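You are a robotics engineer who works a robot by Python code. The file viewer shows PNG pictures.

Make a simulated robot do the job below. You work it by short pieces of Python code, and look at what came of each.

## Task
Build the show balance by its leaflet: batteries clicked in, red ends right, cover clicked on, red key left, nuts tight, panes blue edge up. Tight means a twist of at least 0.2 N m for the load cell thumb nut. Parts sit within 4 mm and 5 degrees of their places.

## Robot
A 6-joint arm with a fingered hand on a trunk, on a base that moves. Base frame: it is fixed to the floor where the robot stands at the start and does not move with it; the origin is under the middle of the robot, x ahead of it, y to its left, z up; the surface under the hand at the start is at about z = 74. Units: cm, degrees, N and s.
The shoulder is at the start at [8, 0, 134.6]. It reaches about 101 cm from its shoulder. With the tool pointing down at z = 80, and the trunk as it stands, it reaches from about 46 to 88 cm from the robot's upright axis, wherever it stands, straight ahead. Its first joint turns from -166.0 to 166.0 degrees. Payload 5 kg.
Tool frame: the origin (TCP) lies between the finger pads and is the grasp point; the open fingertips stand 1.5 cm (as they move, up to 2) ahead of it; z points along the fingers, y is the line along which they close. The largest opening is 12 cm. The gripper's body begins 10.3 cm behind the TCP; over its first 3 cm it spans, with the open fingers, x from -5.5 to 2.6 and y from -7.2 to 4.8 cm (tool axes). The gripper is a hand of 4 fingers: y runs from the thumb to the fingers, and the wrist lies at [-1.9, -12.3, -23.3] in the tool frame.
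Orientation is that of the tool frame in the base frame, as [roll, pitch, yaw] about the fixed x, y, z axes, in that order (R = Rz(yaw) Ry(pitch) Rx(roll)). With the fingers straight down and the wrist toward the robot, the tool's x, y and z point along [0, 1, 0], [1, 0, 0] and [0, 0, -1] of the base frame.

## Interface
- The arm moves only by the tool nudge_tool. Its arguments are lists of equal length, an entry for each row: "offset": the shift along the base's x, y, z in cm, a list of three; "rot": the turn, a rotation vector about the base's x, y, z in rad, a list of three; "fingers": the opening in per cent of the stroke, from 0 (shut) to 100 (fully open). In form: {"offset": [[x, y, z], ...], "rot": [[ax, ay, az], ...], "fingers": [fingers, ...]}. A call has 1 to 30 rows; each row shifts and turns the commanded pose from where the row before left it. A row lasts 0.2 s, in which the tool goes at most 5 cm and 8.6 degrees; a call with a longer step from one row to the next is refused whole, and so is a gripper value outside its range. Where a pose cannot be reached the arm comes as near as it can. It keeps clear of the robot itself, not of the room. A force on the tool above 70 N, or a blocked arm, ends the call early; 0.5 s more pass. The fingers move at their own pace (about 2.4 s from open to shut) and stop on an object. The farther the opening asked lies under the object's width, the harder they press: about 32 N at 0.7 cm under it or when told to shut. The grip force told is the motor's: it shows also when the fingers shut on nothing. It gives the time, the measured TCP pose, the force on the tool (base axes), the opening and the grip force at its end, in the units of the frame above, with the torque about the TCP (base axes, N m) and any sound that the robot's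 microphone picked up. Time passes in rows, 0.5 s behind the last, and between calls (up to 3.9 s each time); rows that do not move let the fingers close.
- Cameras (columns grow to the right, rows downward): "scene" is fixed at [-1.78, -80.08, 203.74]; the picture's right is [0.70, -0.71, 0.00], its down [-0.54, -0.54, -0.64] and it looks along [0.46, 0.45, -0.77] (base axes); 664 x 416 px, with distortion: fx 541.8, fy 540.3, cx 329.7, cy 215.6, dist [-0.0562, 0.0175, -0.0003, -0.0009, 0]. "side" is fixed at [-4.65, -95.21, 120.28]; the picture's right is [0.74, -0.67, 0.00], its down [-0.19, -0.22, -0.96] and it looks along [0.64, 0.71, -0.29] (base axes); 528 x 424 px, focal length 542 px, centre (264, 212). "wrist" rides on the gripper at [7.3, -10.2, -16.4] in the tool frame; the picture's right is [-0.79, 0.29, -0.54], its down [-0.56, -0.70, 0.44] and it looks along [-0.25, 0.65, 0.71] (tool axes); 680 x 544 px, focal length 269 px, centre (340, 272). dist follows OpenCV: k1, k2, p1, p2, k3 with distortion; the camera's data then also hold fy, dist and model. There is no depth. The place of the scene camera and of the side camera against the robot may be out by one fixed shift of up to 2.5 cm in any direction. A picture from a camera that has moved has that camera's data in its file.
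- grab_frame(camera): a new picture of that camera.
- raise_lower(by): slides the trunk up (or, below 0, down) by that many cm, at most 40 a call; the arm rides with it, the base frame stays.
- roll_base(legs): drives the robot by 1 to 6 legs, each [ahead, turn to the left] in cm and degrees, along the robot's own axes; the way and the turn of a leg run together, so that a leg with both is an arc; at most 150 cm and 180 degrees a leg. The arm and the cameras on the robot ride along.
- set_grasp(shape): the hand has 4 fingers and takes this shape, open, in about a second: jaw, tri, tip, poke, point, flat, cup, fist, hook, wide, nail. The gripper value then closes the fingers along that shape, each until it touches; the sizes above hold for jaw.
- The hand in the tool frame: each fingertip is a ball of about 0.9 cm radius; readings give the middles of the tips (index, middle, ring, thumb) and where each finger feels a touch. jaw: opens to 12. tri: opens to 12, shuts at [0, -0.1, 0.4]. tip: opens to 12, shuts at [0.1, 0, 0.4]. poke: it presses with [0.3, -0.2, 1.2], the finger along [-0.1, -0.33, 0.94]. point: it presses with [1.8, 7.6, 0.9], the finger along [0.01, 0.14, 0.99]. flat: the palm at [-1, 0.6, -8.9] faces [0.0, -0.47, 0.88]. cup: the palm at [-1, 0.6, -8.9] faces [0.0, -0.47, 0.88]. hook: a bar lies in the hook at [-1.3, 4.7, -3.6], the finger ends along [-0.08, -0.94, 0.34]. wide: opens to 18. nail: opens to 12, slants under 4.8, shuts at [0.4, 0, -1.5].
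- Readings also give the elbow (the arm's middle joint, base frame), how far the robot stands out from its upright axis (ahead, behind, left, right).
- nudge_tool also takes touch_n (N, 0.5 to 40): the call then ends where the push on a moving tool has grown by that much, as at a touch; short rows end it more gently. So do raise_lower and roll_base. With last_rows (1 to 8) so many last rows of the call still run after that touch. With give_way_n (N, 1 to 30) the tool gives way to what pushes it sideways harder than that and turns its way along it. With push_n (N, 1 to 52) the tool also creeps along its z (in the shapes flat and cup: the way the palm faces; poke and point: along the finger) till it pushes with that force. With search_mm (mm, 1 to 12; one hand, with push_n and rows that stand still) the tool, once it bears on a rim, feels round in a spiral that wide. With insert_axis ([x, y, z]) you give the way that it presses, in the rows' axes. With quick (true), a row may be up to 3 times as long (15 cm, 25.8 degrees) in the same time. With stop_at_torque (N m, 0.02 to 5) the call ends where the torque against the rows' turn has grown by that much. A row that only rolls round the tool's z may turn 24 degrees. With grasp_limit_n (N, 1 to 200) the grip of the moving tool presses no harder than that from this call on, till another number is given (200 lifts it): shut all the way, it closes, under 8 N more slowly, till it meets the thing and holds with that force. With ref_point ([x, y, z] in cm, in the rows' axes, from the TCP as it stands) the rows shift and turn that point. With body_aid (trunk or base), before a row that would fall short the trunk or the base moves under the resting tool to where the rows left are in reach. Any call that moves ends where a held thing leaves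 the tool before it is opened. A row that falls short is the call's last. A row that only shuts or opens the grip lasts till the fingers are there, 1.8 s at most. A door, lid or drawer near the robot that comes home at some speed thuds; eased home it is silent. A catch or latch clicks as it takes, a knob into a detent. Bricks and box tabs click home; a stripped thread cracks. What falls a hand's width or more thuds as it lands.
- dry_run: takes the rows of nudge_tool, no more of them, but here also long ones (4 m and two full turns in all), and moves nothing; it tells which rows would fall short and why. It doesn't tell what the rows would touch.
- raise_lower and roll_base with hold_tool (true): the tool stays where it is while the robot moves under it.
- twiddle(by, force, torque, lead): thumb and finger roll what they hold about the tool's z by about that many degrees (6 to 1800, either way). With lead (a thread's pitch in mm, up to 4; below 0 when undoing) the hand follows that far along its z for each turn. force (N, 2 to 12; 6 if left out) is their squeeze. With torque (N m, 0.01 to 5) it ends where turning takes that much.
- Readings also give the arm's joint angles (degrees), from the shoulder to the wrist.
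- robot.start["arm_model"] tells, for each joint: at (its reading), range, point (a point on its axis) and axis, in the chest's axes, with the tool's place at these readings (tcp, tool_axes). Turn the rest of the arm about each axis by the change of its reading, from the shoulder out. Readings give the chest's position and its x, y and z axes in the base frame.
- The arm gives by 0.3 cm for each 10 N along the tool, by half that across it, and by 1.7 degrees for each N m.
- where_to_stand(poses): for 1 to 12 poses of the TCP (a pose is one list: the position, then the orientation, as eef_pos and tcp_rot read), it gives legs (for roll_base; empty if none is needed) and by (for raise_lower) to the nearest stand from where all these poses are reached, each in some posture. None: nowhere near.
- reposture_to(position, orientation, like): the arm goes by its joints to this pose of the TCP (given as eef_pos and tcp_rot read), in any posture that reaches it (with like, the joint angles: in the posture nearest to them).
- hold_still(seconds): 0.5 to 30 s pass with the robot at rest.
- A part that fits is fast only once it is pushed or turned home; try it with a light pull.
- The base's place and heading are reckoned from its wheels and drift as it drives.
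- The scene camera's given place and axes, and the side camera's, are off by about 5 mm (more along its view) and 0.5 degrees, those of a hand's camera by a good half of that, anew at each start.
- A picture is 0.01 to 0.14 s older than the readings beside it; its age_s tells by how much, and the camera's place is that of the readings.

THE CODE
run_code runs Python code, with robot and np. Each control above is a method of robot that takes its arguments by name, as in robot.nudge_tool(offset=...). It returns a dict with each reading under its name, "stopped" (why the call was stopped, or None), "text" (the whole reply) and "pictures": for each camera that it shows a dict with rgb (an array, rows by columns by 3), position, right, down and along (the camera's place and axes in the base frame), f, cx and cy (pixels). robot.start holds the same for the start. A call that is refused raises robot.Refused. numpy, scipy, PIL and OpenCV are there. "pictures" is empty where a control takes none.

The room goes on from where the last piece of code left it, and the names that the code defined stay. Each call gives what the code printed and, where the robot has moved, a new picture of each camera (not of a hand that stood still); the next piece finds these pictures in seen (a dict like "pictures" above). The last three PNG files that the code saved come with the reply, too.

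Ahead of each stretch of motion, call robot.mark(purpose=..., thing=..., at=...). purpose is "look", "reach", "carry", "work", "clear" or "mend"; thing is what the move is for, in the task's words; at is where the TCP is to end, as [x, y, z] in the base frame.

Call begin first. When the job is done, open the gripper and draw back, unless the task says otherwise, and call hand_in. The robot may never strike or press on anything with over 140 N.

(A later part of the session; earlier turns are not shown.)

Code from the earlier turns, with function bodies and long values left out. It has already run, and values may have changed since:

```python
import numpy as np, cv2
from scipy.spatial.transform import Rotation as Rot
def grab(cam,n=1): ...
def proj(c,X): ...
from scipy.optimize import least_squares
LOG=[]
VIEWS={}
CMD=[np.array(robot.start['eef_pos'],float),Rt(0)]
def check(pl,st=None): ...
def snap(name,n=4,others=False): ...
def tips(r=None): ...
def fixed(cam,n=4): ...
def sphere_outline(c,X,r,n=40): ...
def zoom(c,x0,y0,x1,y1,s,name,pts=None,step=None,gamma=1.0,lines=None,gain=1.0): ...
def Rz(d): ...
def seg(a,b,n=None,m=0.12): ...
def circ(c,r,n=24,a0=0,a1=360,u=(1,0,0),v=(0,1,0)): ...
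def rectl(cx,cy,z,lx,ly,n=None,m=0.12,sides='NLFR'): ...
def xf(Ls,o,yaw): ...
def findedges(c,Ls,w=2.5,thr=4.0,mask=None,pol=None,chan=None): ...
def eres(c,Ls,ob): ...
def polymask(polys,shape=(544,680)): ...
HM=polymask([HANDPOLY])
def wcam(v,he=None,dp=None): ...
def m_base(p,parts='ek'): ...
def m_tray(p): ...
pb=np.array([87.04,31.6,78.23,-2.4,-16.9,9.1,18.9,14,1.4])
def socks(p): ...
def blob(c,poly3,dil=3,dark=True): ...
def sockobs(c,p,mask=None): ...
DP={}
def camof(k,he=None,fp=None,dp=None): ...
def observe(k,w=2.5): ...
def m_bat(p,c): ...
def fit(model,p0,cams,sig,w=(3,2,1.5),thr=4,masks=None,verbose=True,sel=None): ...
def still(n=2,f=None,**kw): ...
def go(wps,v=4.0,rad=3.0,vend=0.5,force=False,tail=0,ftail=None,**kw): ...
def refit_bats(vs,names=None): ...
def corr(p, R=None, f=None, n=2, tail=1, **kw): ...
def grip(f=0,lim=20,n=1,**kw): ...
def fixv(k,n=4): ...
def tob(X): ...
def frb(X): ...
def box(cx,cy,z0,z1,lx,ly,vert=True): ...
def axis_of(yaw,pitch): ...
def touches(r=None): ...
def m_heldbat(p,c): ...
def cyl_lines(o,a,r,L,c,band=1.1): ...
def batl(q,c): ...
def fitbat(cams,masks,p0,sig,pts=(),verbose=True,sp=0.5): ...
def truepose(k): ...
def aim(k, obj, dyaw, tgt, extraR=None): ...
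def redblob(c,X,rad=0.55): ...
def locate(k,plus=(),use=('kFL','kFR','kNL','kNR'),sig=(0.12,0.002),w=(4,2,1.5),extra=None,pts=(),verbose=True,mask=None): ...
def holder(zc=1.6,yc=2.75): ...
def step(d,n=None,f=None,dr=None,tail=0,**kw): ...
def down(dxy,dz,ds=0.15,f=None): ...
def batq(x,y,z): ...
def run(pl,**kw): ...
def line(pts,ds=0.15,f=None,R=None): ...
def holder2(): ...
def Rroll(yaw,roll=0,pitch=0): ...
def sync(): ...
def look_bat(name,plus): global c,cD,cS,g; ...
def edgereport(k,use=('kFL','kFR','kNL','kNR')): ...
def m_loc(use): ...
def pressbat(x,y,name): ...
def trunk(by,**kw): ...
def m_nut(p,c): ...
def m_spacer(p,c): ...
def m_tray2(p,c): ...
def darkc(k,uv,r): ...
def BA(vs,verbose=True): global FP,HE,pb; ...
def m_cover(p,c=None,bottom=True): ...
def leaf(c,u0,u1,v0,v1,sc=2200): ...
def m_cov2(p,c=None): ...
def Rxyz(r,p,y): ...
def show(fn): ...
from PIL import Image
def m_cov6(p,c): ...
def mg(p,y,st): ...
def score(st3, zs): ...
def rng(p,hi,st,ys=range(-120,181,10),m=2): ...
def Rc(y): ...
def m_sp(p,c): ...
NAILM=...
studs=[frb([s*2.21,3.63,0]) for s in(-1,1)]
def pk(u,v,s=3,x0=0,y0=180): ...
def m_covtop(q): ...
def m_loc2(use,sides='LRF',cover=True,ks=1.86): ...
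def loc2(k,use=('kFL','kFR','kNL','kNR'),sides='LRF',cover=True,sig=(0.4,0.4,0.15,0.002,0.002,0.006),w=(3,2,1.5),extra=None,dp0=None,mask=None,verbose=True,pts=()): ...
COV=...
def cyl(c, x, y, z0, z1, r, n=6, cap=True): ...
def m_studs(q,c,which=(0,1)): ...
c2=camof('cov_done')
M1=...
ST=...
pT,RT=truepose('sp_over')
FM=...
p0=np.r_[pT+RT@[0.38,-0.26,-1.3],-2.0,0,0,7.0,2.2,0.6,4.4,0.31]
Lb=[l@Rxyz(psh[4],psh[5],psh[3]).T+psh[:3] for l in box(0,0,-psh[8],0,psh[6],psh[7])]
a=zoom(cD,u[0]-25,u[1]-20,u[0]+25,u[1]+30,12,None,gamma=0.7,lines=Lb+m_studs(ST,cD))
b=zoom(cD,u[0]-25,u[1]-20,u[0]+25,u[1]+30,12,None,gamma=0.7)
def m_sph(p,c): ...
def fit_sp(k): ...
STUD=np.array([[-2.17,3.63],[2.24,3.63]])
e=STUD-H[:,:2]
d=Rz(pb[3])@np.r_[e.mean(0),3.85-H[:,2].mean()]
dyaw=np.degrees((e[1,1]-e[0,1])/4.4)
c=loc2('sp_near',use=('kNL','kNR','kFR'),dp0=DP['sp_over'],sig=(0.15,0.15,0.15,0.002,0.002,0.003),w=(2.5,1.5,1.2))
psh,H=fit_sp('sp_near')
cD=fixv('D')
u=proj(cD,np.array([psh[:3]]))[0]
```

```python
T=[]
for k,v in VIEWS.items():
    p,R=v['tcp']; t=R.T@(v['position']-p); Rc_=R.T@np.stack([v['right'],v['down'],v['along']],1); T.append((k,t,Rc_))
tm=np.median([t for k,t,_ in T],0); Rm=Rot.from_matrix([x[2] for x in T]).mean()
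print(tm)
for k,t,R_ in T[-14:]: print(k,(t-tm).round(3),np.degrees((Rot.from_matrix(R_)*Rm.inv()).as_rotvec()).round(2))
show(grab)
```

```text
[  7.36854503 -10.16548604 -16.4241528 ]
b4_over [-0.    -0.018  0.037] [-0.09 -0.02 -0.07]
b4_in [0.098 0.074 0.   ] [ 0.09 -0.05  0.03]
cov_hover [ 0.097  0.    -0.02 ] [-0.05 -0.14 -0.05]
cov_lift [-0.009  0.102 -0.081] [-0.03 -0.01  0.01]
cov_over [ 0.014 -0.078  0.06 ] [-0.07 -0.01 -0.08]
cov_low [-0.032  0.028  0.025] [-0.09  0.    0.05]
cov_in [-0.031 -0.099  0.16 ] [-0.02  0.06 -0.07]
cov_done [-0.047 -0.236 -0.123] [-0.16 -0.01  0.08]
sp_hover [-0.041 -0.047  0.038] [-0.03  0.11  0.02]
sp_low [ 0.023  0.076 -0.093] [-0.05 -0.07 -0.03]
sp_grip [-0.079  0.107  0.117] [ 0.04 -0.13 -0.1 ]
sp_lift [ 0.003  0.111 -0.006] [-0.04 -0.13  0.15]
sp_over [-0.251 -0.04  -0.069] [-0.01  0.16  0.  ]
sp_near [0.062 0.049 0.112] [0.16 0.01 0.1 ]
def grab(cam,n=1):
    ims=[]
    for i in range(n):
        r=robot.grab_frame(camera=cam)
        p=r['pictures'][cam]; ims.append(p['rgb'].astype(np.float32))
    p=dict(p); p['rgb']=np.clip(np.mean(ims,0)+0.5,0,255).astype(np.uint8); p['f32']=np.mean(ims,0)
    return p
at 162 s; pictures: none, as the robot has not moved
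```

```python
TM=np.mean([t for k,t,_ in T if np.linalg.norm(t-tm)<0.2],0); RM=Rm.as_matrix(); print(TM)
def tcp_from(v):
    R=np.stack([v['right'],v['down'],v['along']],1)@RM.T; U,_,Vt=np.linalg.svd(R); R=U@Vt
    return v['position']-R@TM,R
def snap(name,n=4,mask=None):
    c=grab('wrist',n); c['cx']-=0.5; c['cy']-=0.5; c['tcp']=tcp_from(c); c['read']=dict(LOG[-1]) if LOG else None; VIEWS[name]=c
    if mask is not None: c['mask']=mask
    return c
for k in('sp_over','sp_near','sp_lift','sp_grip','sp_low','sp_hover'): VIEWS[k]['tcp']=tcp_from(VIEWS[k]); print(k,VIEWS[k]['tcp'][0].round(2))
c=loc2('sp_over',use=('kNL','kNR','kFR'),dp0=[0.2,-0.03,0,0,0,0],w=(2,1.5,1.2))
c=loc2('sp_near',use=('kNL','kNR','kFR'),dp0=DP['sp_over'],sig=(0.15,0.15,0.15,0.002,0.002,0.003),w=(2.5,1.5,1.2))
def fit_sp(k,t0=(0.47,-0.24,-1.25)):
    c=camof(k); pT,RT_=truepose(k); yw=np.degrees(np.arctan2(RT_[1,1],RT_[0,1]))
    p0=np.r_[pT+RT_@t0,yw-89.1,0,0,6.8,2.2,0.6,4.4,0.35]
    p=fit(m_sph,p0,[c],[0.2,0.07,0.08,3,2,2,0.1,0.03,0.03,0.02,0.03],masks=[FM],w=(3,2,1.2,1.0))
    R=Rxyz(p[4],p[5],p[3]); H=[tob(p[:3]+R@[s*2.2,0,-p[8]]) for s in(-1,1)]
    print('tool',((p[:3]-pT)@RT_).round(3),'holes',np.round(H,3))
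    return p,np.array(H)
psh,H=fit_sp('sp_over'); psh,H=fit_sp('sp_near'); print(STUD-H[:,:2])
u=proj(cD,np.array([psh[:3]]))[0]; Lb=[l@Rxyz(psh[4],psh[5],psh[3]).T+psh[:3] for l in box(0,0,-psh[8],0,psh[6],psh[7])]
zoom(cD,u[0]-20,u[1]-15,u[0]+20,u[1]+20,24,'/tmp/b.png',gamma=0.7,lines=Lb+m_studs(ST,cD))
```

```text
[  7.38460658 -10.16577984 -16.41072604]
sp_over [88.04 35.35 83.67]
sp_near [87.57 35.21 81.47]
sp_lift [45.77  3.6  77.32]
sp_grip [45.74  3.61 74.13]
sp_low [45.74  3.64 74.27]
sp_hover [45.42  3.56 78.99]
loc sp_over [ 0.249 -0.04  -0.16 ] [ 0.16 -0.12 -0.17] sd [0.009 0.012 0.014] n 167 med 0.10
loc sp_near [ 0.338 -0.083 -0.053] [ 0.25 -0.06 -0.16] sd [0.006 0.009 0.011] n 156 med 0.10
fit [87.844 35.033 84.907 -4.812  0.095 -3.169  6.854  2.201  0.607  4.445
  0.344] sd [0.054 0.063 0.108 0.806 1.491 1.325 0.06  0.024 0.028 0.05  0.017] n [39] med [0.12]
tool [ 0.429 -0.298 -1.394] holes [[-1.99   3.703  6.184]
 [ 2.401  3.556  6.427]]
fit [87.591 34.927 82.692 -3.027 -0.165  0.155  7.071  2.211  0.603  4.393
  0.246] sd [0.041 0.04  0.065 0.685 1.592 0.942 0.065 0.025 0.028 0.021 0.02 ] n [39] med [0.25]
tool [ 0.3   -0.219 -1.275] holes [[-2.278  3.514  4.1  ]
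 [ 2.122  3.503  4.088]]
[[0.10777038 0.1160519 ]
 [0.11779908 0.12654933]]
at 162 s; pictures: b.png
```

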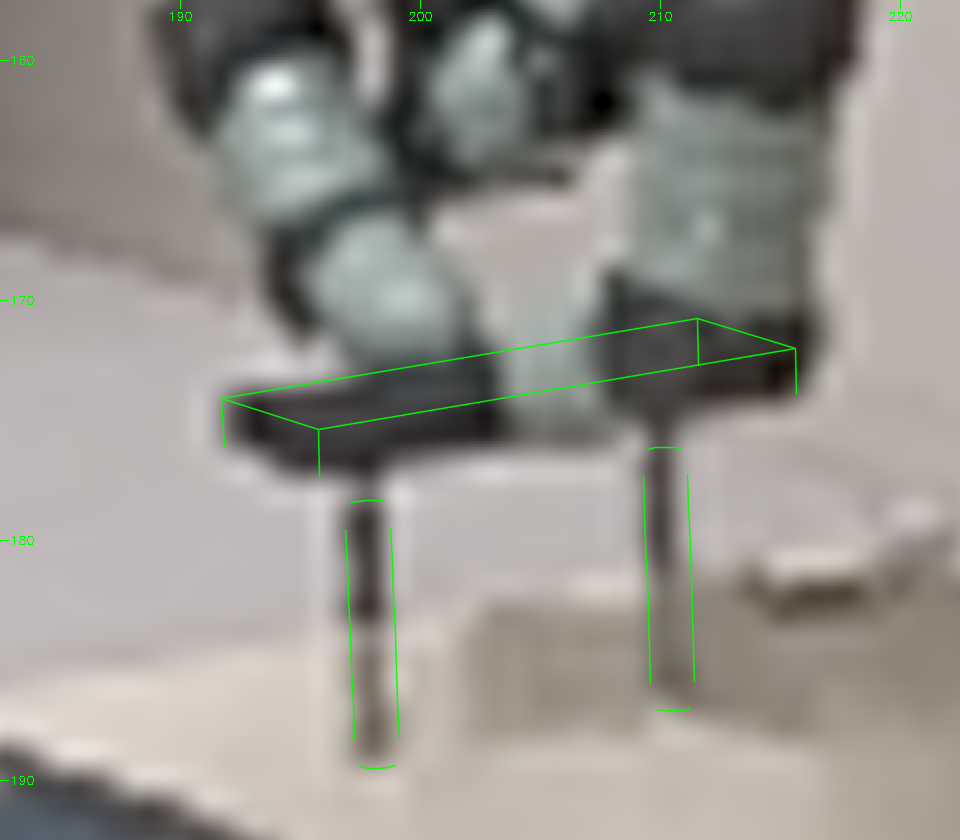

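```python
def to_tool(k,p,R): pT,RT_=truepose(k); return RT_.T@(np.array(p)-pT),RT_.T@R
def from_tool(k,t,Q): pT,RT_=truepose(k); return pT+RT_@t,RT_@Q
def eul(R): e=Rot.from_matrix(R).as_euler('xyz',degrees=True); return e
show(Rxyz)
tS,QS=to_tool('sp_over',[87.836,35.117,84.748],Rxyz(1.69,-0.261,-3.158)); print(tS)
p_,R_=from_tool('sp_near',tS,QS); e_=eul(R_); c=camof('sp_near')
p0=np.r_[p_,e_[2],e_[0],e_[1],6.78,2.2,0.6,4.4,0.35]
p=fit(m_sph,p0,[c],[0.1,0.07,0.08,2,2,2,0.05,0.03,0.03,0.02,0.02],masks=[FM],w=(1.2,1.0))
for q in(p0,p):
    R=Rxyz(q[4],q[5],q[3]); H=np.array([tob(q[:3]+R@[s*2.2,0,-q[8]]) for s in(-1,1)]); print(H.round(3),(STUD-H[:,:2]).round(3))
zoom(c,280,280,380,365,12,'/tmp/a.png',gamma=0.6,lines=m_sph(p,c))
```

```text
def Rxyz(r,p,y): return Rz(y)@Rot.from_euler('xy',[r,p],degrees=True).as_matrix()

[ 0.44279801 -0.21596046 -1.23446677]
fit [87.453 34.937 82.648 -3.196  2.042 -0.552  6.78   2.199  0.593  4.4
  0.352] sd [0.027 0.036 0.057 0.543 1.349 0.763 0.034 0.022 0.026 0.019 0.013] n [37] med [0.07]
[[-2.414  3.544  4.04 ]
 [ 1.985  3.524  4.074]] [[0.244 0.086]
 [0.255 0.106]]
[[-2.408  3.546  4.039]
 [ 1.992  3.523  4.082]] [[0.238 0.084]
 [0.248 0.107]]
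at 162 s; pictures: a.png
```

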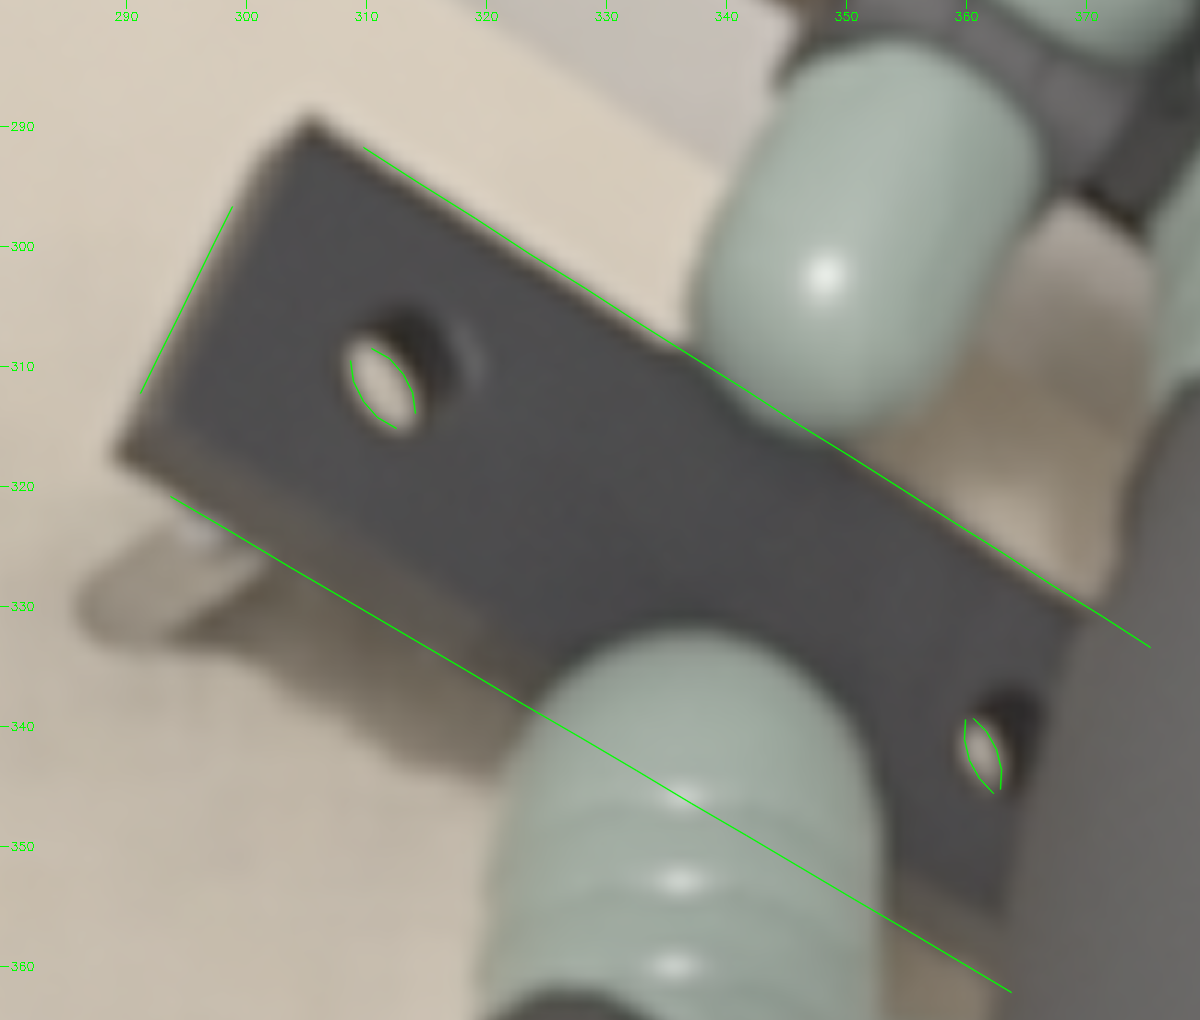

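```python
def sp_err(k,prev):
    c=loc2(k,use=('kNL','kNR','kFR'),dp0=DP[prev],sig=(0.15,0.15,0.15,0.002,0.002,0.003),w=(2.5,1.5,1.2))
    p_,R_=from_tool(k,tS,QS); e_=eul(R_)
    p0=np.r_[p_,e_[2],e_[0],e_[1],6.78,2.2,0.6,4.4,0.35]
    p=fit(m_sph,p0,[c],[0.1,0.07,0.08,2,2,2,0.05,0.03,0.03,0.02,0.02],masks=[FM],w=(1.2,1.0))
    for q in(p0,p):
        R=Rxyz(q[4],q[5],q[3]); H=np.array([tob(q[:3]+R@[s*2.2,0,-q[8]]) for s in(-1,1)]); print(H.round(3).tolist(),(STUD-H[:,:2]).round(3).tolist())
    return c,p,H
r=run(step([0.25,0.08,-0.35],n=2,tail=2))
snap('sp_near2',mask=NAILM); c,p,H=sp_err('sp_near2','sp_near')
zoom(c,280,280,380,365,12,'/tmp/a.png',gamma=0.6,lines=m_studs(ST,c))
```

```text
t 162.9 pos [87.97, 35.22, 81.11] yaw 86.2 z [-0.002  0.004 -1.   ] F [-1.2, 0.5, 0.0] M [0.01, -0.01, 0.02] w 1.53 g 5.6 stop None
   >> mean force: [0.23, 0.18, -0.41]
   >> touch: [[0.18, 0.88, -1.04], -, -, [0.28, -1.38, -1.19]]
   >> joints allow a turn about the tool's z of: [140.0, -10.0]
   cmd [87.94 35.39 81.05] err [ 0.03 -0.17  0.06]
loc sp_near2 [ 0.27   0.063 -0.13 ] [ 0.25 -0.12 -0.23] sd [0.006 0.008 0.012] n 156 med 0.12
fit [87.792 35.079 82.299 -3.158  1.672 -0.58   6.782  2.2    0.598  4.4
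  0.348] sd [0.027 0.036 0.057 0.545 1.333 0.763 0.034 0.022 0.026 0.019 0.014] n [38] med [0.09]
[[-2.083, 3.702, 3.684], [2.316, 3.681, 3.721]] [[-0.087, -0.072], [-0.076, -0.051]]
[[-2.077, 3.701, 3.685], [2.323, 3.68, 3.729]] [[-0.093, -0.071], [-0.083, -0.05]]
at 163 s; pictures: scene, wrist, side, a.png
```

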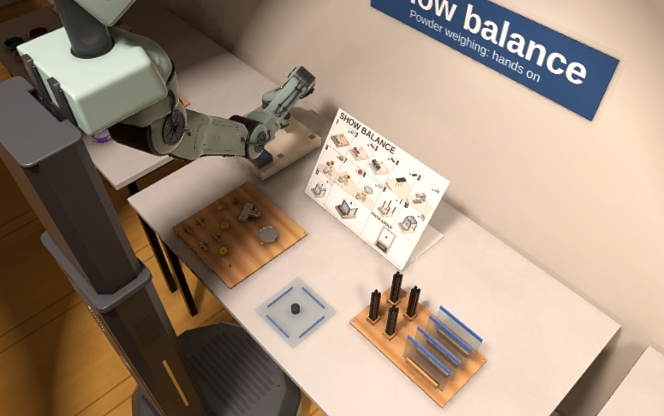

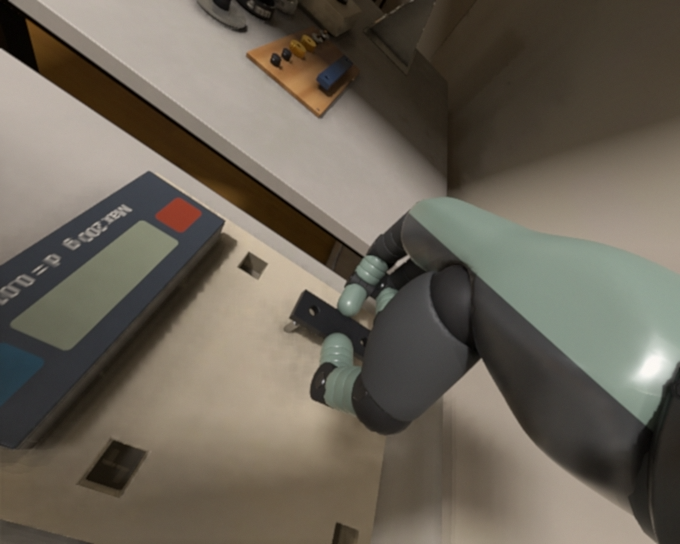

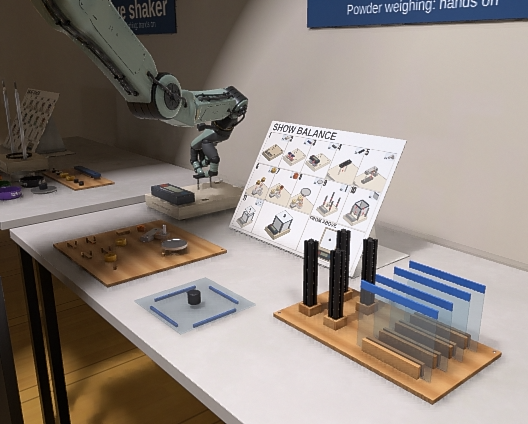

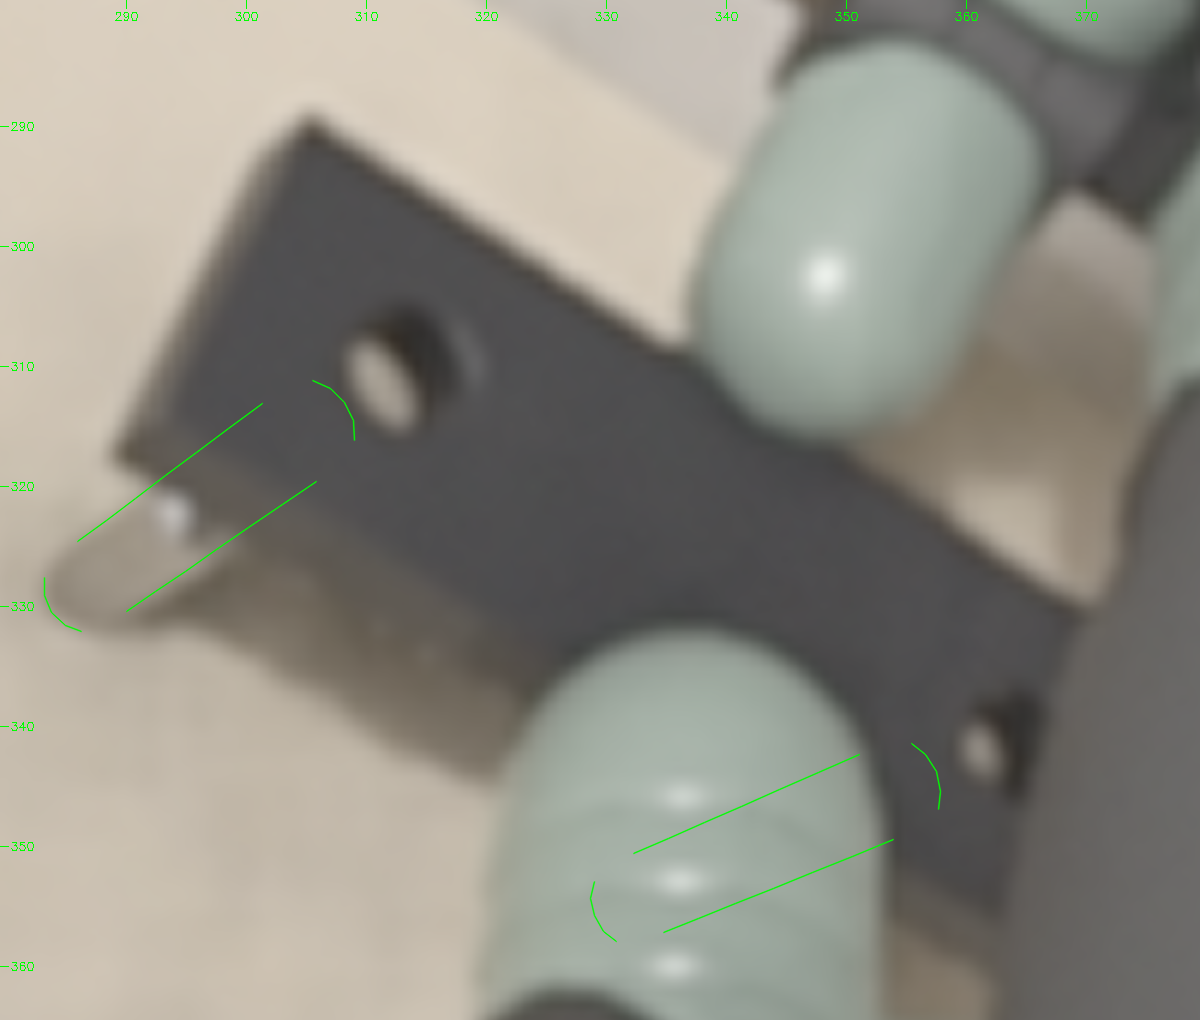

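```python
r=run(step([-0.02,-0.015,-0.9],n=6,tail=1),touch_n=2)
snap('sp_in',mask=NAILM); c,p,H=sp_err('sp_in','sp_near2')
zoom(c,280,280,380,365,12,'/tmp/a.png',gamma=0.6)
```

```text
t 164.2 pos [87.86, 35.33, 80.95] yaw 86.2 z [-0.002  0.004 -1.   ] F [0.1, -0.8, 0.4] M [0.01, 0.0, 0.04] w 1.55 g 6.0 stop stopped in row 4: the force on the tool changed by as much as was asked; the commanded pose now lies on the row's line, as far along as the tool got
   >> touch: [[0.21, 0.89, -0.99], -, -, [0.34, -1.32, -1.23]]
   >> joints allow a turn about the tool's z of: [140.0, -10.0]
   >> stopped in row 4: the force on the tool changed by as much as was asked; the commanded pose now lies on the row's line, as far along as the tool got
loc sp_in [0.428 0.091 0.004] [ 0.21 -0.13 -0.17] sd [0.006 0.008 0.011] n 151 med 0.12
fit [87.687 35.075 82.123 -3.223  0.805 -0.443  6.792  2.212  0.611  4.402
  0.336] sd [0.029 0.038 0.061 0.567 1.525 0.799 0.036 0.025 0.029 0.019 0.017] n [38] med [0.11]
[[-2.188, 3.707, 3.486], [2.212, 3.685, 3.526]] [[0.018, -0.077], [0.028, -0.055]]
[[-2.183, 3.684, 3.5], [2.217, 3.659, 3.534]] [[0.013, -0.054], [0.023, -0.029]]
at 164 s; pictures: scene, wrist, side, a.png
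```

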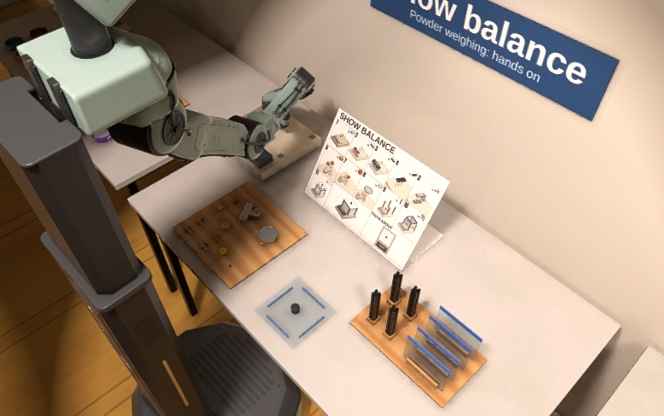

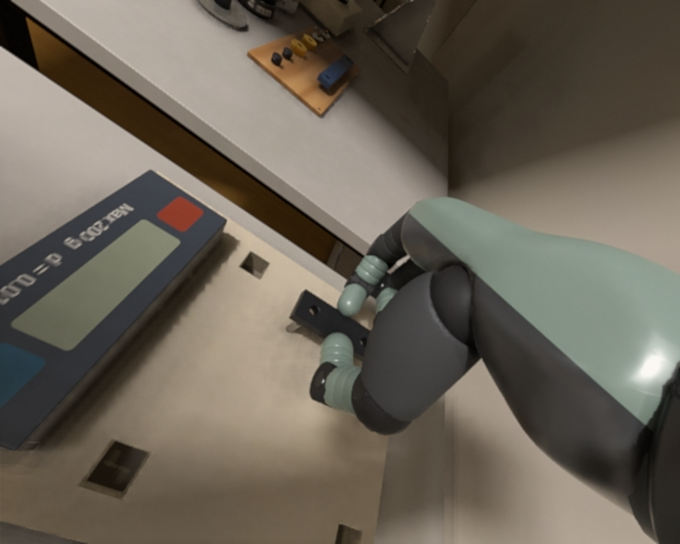

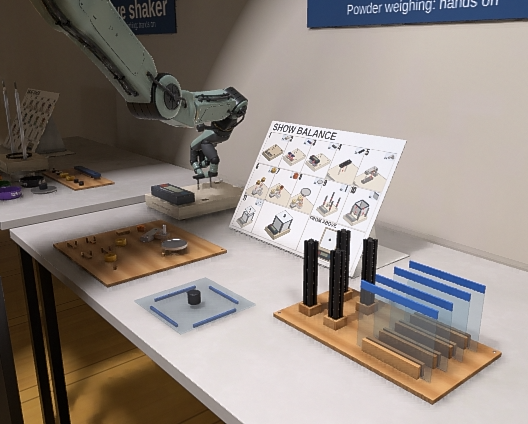

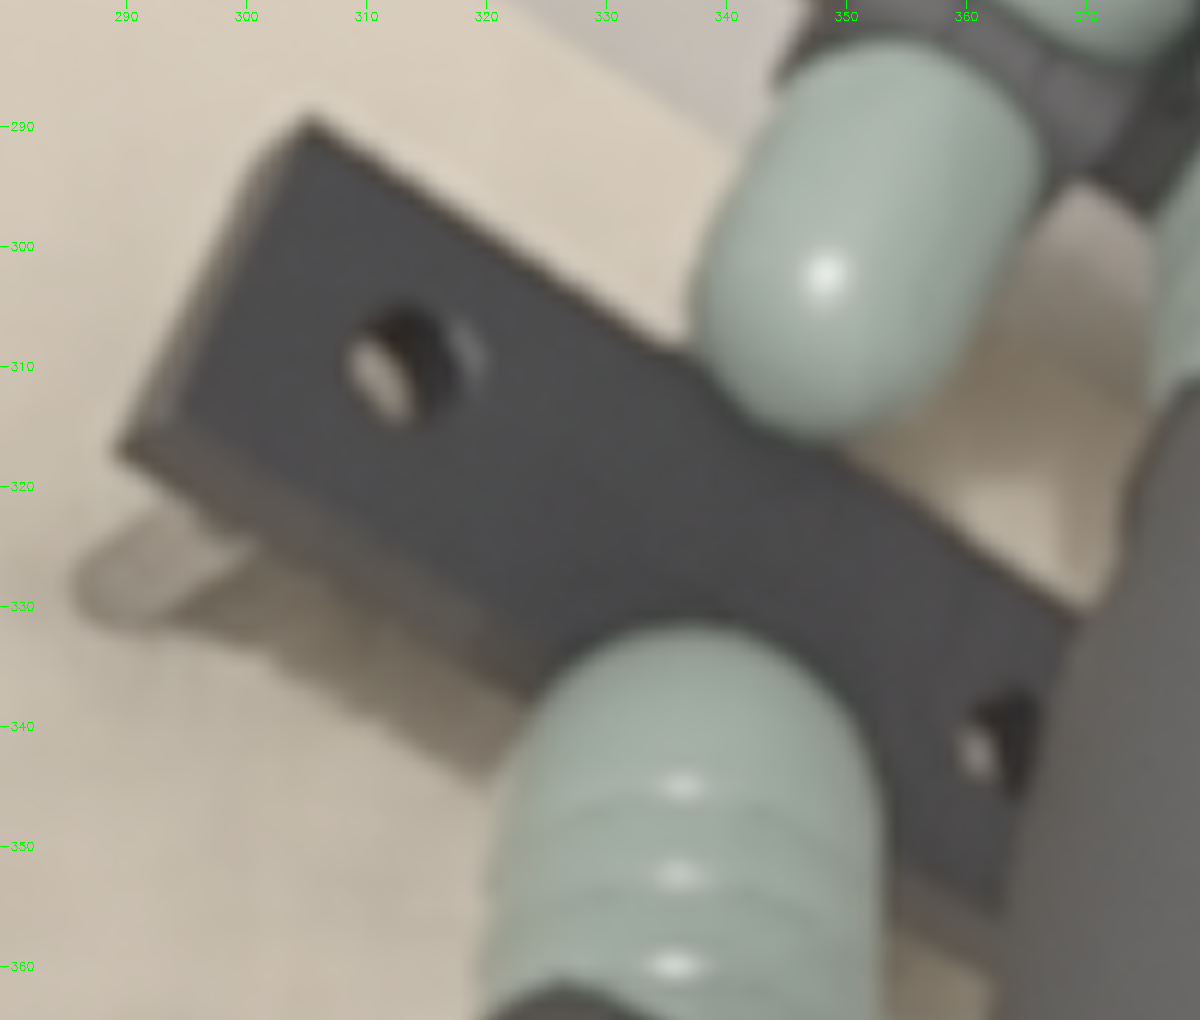

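```python
r=run(line([[0.02,-0.11,0],[0,-0.02,-0.8]],ds=0.13),touch_n=2)
snap('sp_in2',mask=NAILM); c,p,H=sp_err('sp_in2','sp_in')
zoom(c,280,280,380,365,12,'/tmp/a.png',gamma=0.6)
```

```text
t 166.2 pos [87.87, 35.25, 80.18] yaw 86.2 z [-0.002  0.004 -1.   ] F [-0.7, -0.7, -0.2] M [0.02, 0.02, -0.02] w 1.55 g 5.6 stop None
   >> touch: [[0.22, 0.92, -0.99], -, -, [0.26, -1.32, -1.24]]
   >> joints allow a turn about the tool's z of: [140.0, -10.0]
   cmd [87.96 35.25 80.15] err [-0.09 -0.    0.03]
loc sp_in2 [ 0.302 -0.023 -0.075] [ 0.16 -0.21 -0.14] sd [0.005 0.009 0.012] n 162 med 0.17
fit [87.695 35.013 81.361 -3.99   0.491 -0.581  6.766  2.209  0.602  4.4
  0.344] sd [0.03  0.037 0.058 0.627 1.498 0.859 0.04  0.024 0.026 0.019 0.016] n [38] med [0.11]
[[-2.133, 3.613, 2.751], [2.267, 3.589, 2.789]] [[-0.037, 0.017], [-0.027, 0.041]]
[[-2.17, 3.649, 2.742], [2.229, 3.565, 2.787]] [[-0.0, -0.019], [0.011, 0.065]]
at 166 s; pictures: scene, wrist, side, a.png
```

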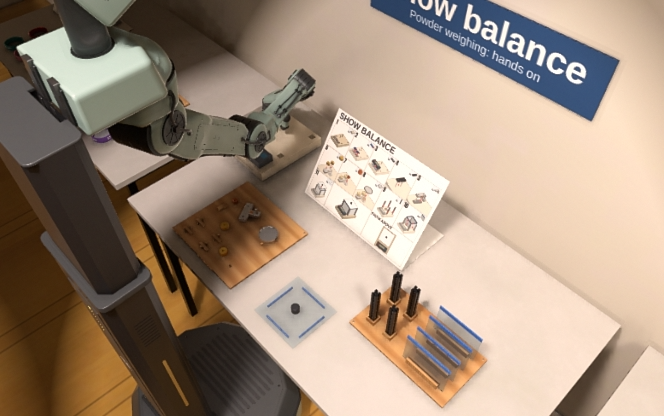

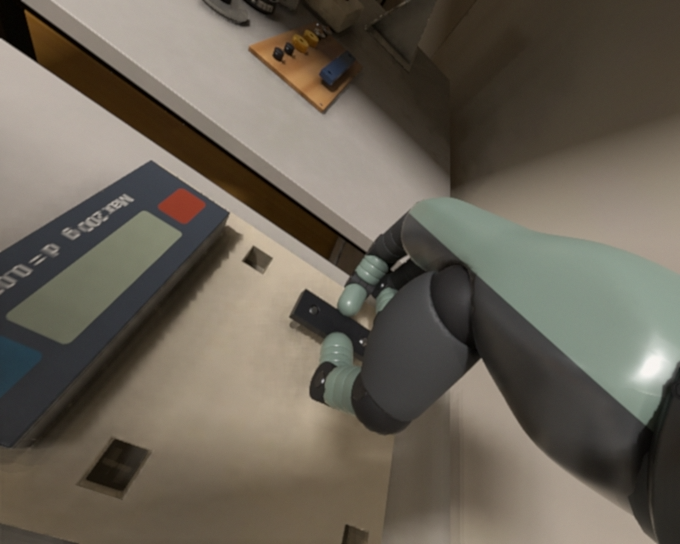

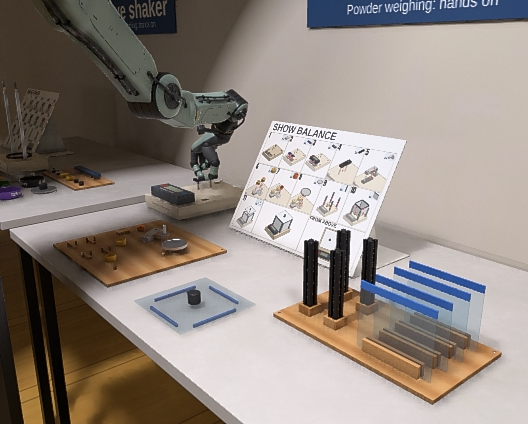

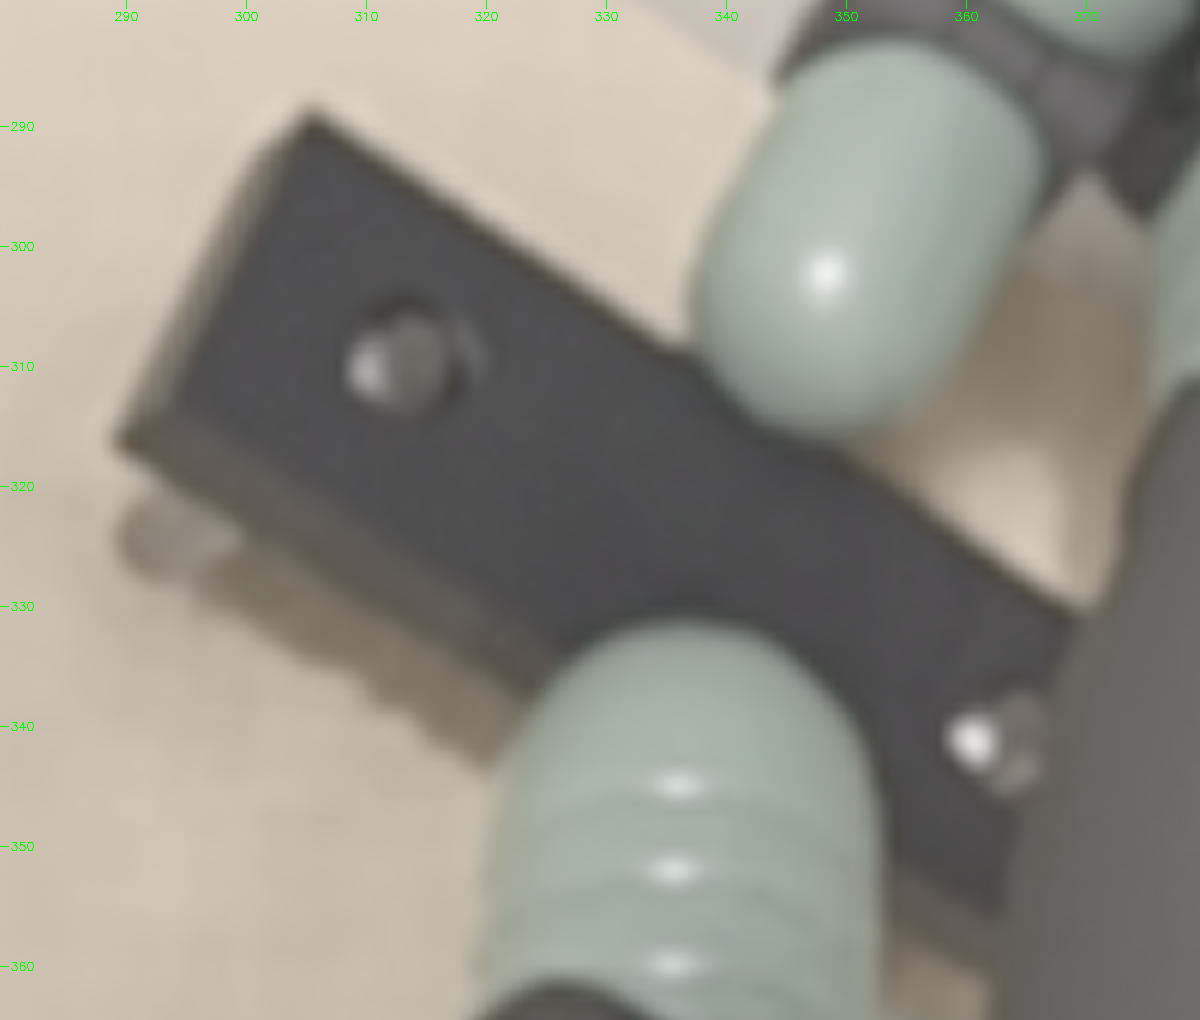

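```python
r=run(step([0,0,-2.3],n=5)+[(CMD[0]+[0,0,-2.3-0.15*k],CMD[1],0) for k in range(1,6)],touch_n=2.5)
snap('sp_down',mask=NAILM); c=loc2('sp_down',use=('kNL','kNR','kFR'),dp0=DP['sp_in2'],sig=(0.15,0.15,0.15,0.002,0.002,0.003),w=(2.5,1.5,1.2))
p_,R_=from_tool('sp_down',tS,QS); print(tob(p_))
zoom(c,280,270,390,365,11,'/tmp/a.png',gamma=0.6)
cD=fixv('D'); u=proj(cD,np.array([p_]))[0]; zoom(cD,u[0]-25,u[1]-25,u[0]+25,u[1]+15,20,'/tmp/b.png',gamma=0.7)
```

```text
t 168.5 pos [87.88, 35.2, 77.74] yaw 86.2 z [ 0.     0.003 -1.   ] F [0.3, 0.7, 0.2] M [-0.04, -0.05, 0.01] w 1.55 g 5.6 stop stopped in row 9: the force on the tool changed by as much as was asked; the commanded pose now lies on the row's line, as far along as the tool got
   >> touch: [[0.16, 0.9, -1.03], [-1.57, 0.02, -3.86], -, [0.31, -1.24, -1.24]]
   >> joints allow a turn about the tool's z of: [130.0, -10.0]
   >> stopped in row 9: the force on the tool changed by as much as was asked; the commanded pose now lies on the row's line, as far along as the tool got
loc sp_down [0.329 0.082 0.008] [ 0.16 -0.17 -0.13] sd [0.004 0.007 0.009] n 144 med 0.15
[0.05135375 3.64070518 0.87946409]
at 168 s; pictures: scene, wrist, side, a.png, b.png
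```

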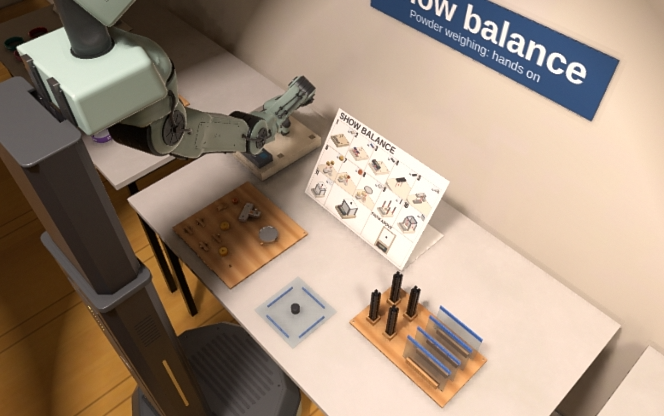

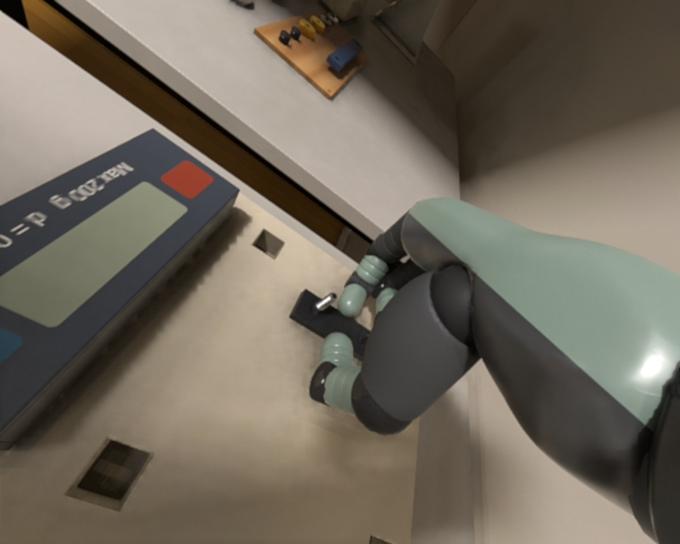

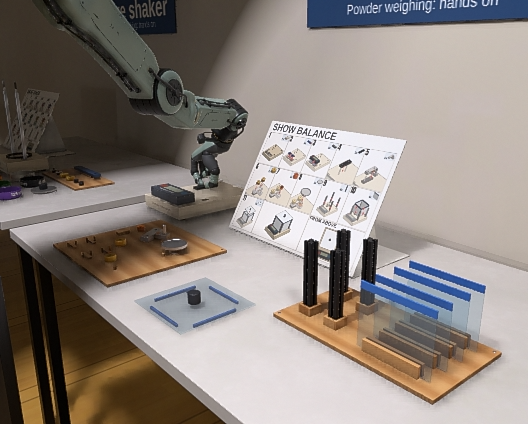

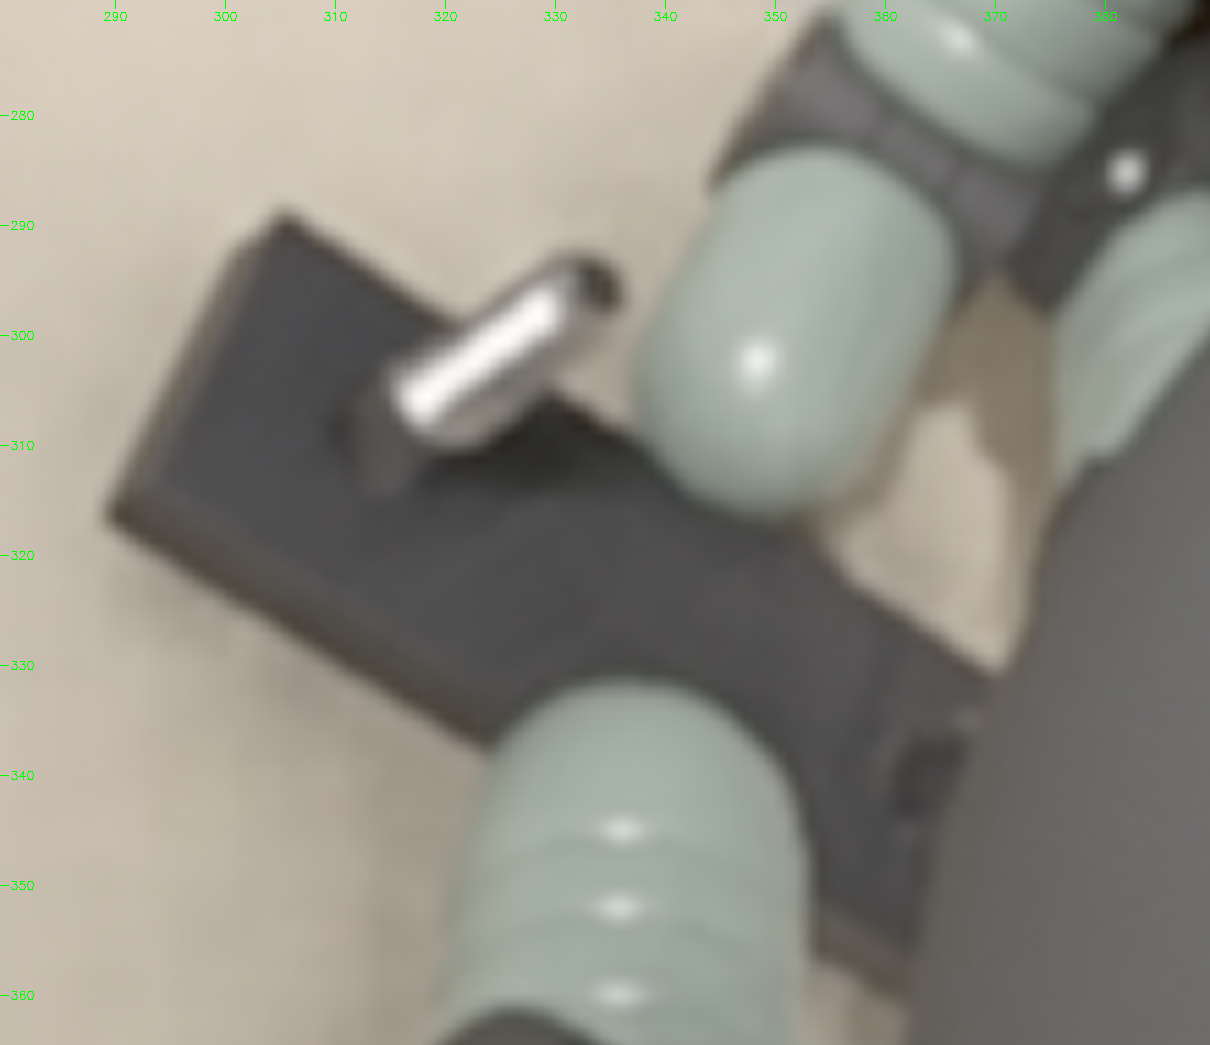

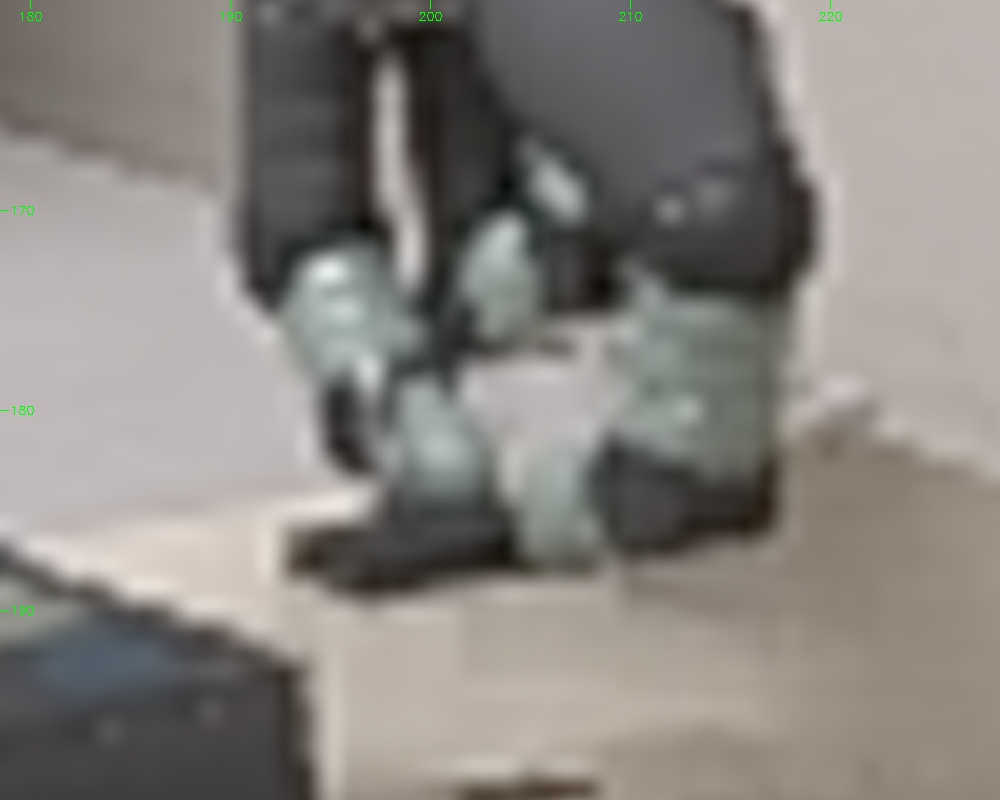

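```python
robot.mark(purpose='clear',thing='spacer',at=[86,33,86])
p=CMD[0].copy(); R=CMD[1]
pl=[(p+[0,0,0.05],R,22),(p+[0,0,0.25],R,25),(p+[0,0,0.8],R,26),(p+[0,0,2.0],R,27),(p+[0,0,3.6],R,28),(p+[-0.3,-0.2,5.4],R,30),(p+[-1,-0.6,7.0],R,34),(p+[-1.6,-1.0,7.8],R,38)]
r=run(pl)
snap('sp_done',mask=NAILM); c=loc2('sp_done',use=('kNL','kNR','kFR'),dp0=DP['sp_down'],sig=(0.15,0.15,0.15,0.002,0.002,0.003),w=(2.5,1.5,1.2))
Lb=xf(box(0,0,0,0.6,6.8,2.2),frb([0.03,3.63,0]),pb[3]); u=proj(c,np.array([frb([0,3.6,1])]))[0]
zoom(c,u[0]-50,u[1]-45,u[0]+50,u[1]+40,11,'/tmp/a.png',gamma=0.6,lines=Lb)
cD=fixv('D'); u=proj(cD,np.array([frb([0,3.6,1])]))[0]; zoom(cD,u[0]-25,u[1]-20,u[0]+25,u[1]+15,20,'/tmp/b.png',gamma=0.7,lines=Lb)
```

```text
t 171.4 pos [86.23, 34.02, 85.54] yaw 86.2 z [ 0.     0.005 -1.   ] F [0.2, 0.0, -0.6] M [0.02, 0.05, -0.03] w 4.51 g 0.0 stop None
   >> joints allow a turn about the tool's z of: [160.0, -30.0]
   cmd [86.36 34.25 85.54] err [-0.13 -0.23  0.  ]
loc sp_done [ 0.234 -0.044 -0.013] [ 0.14 -0.18 -0.26] sd [0.011 0.012 0.011] n 208 med 0.18
at 171 s; pictures: scene, wrist, side, a.png, b.png
```

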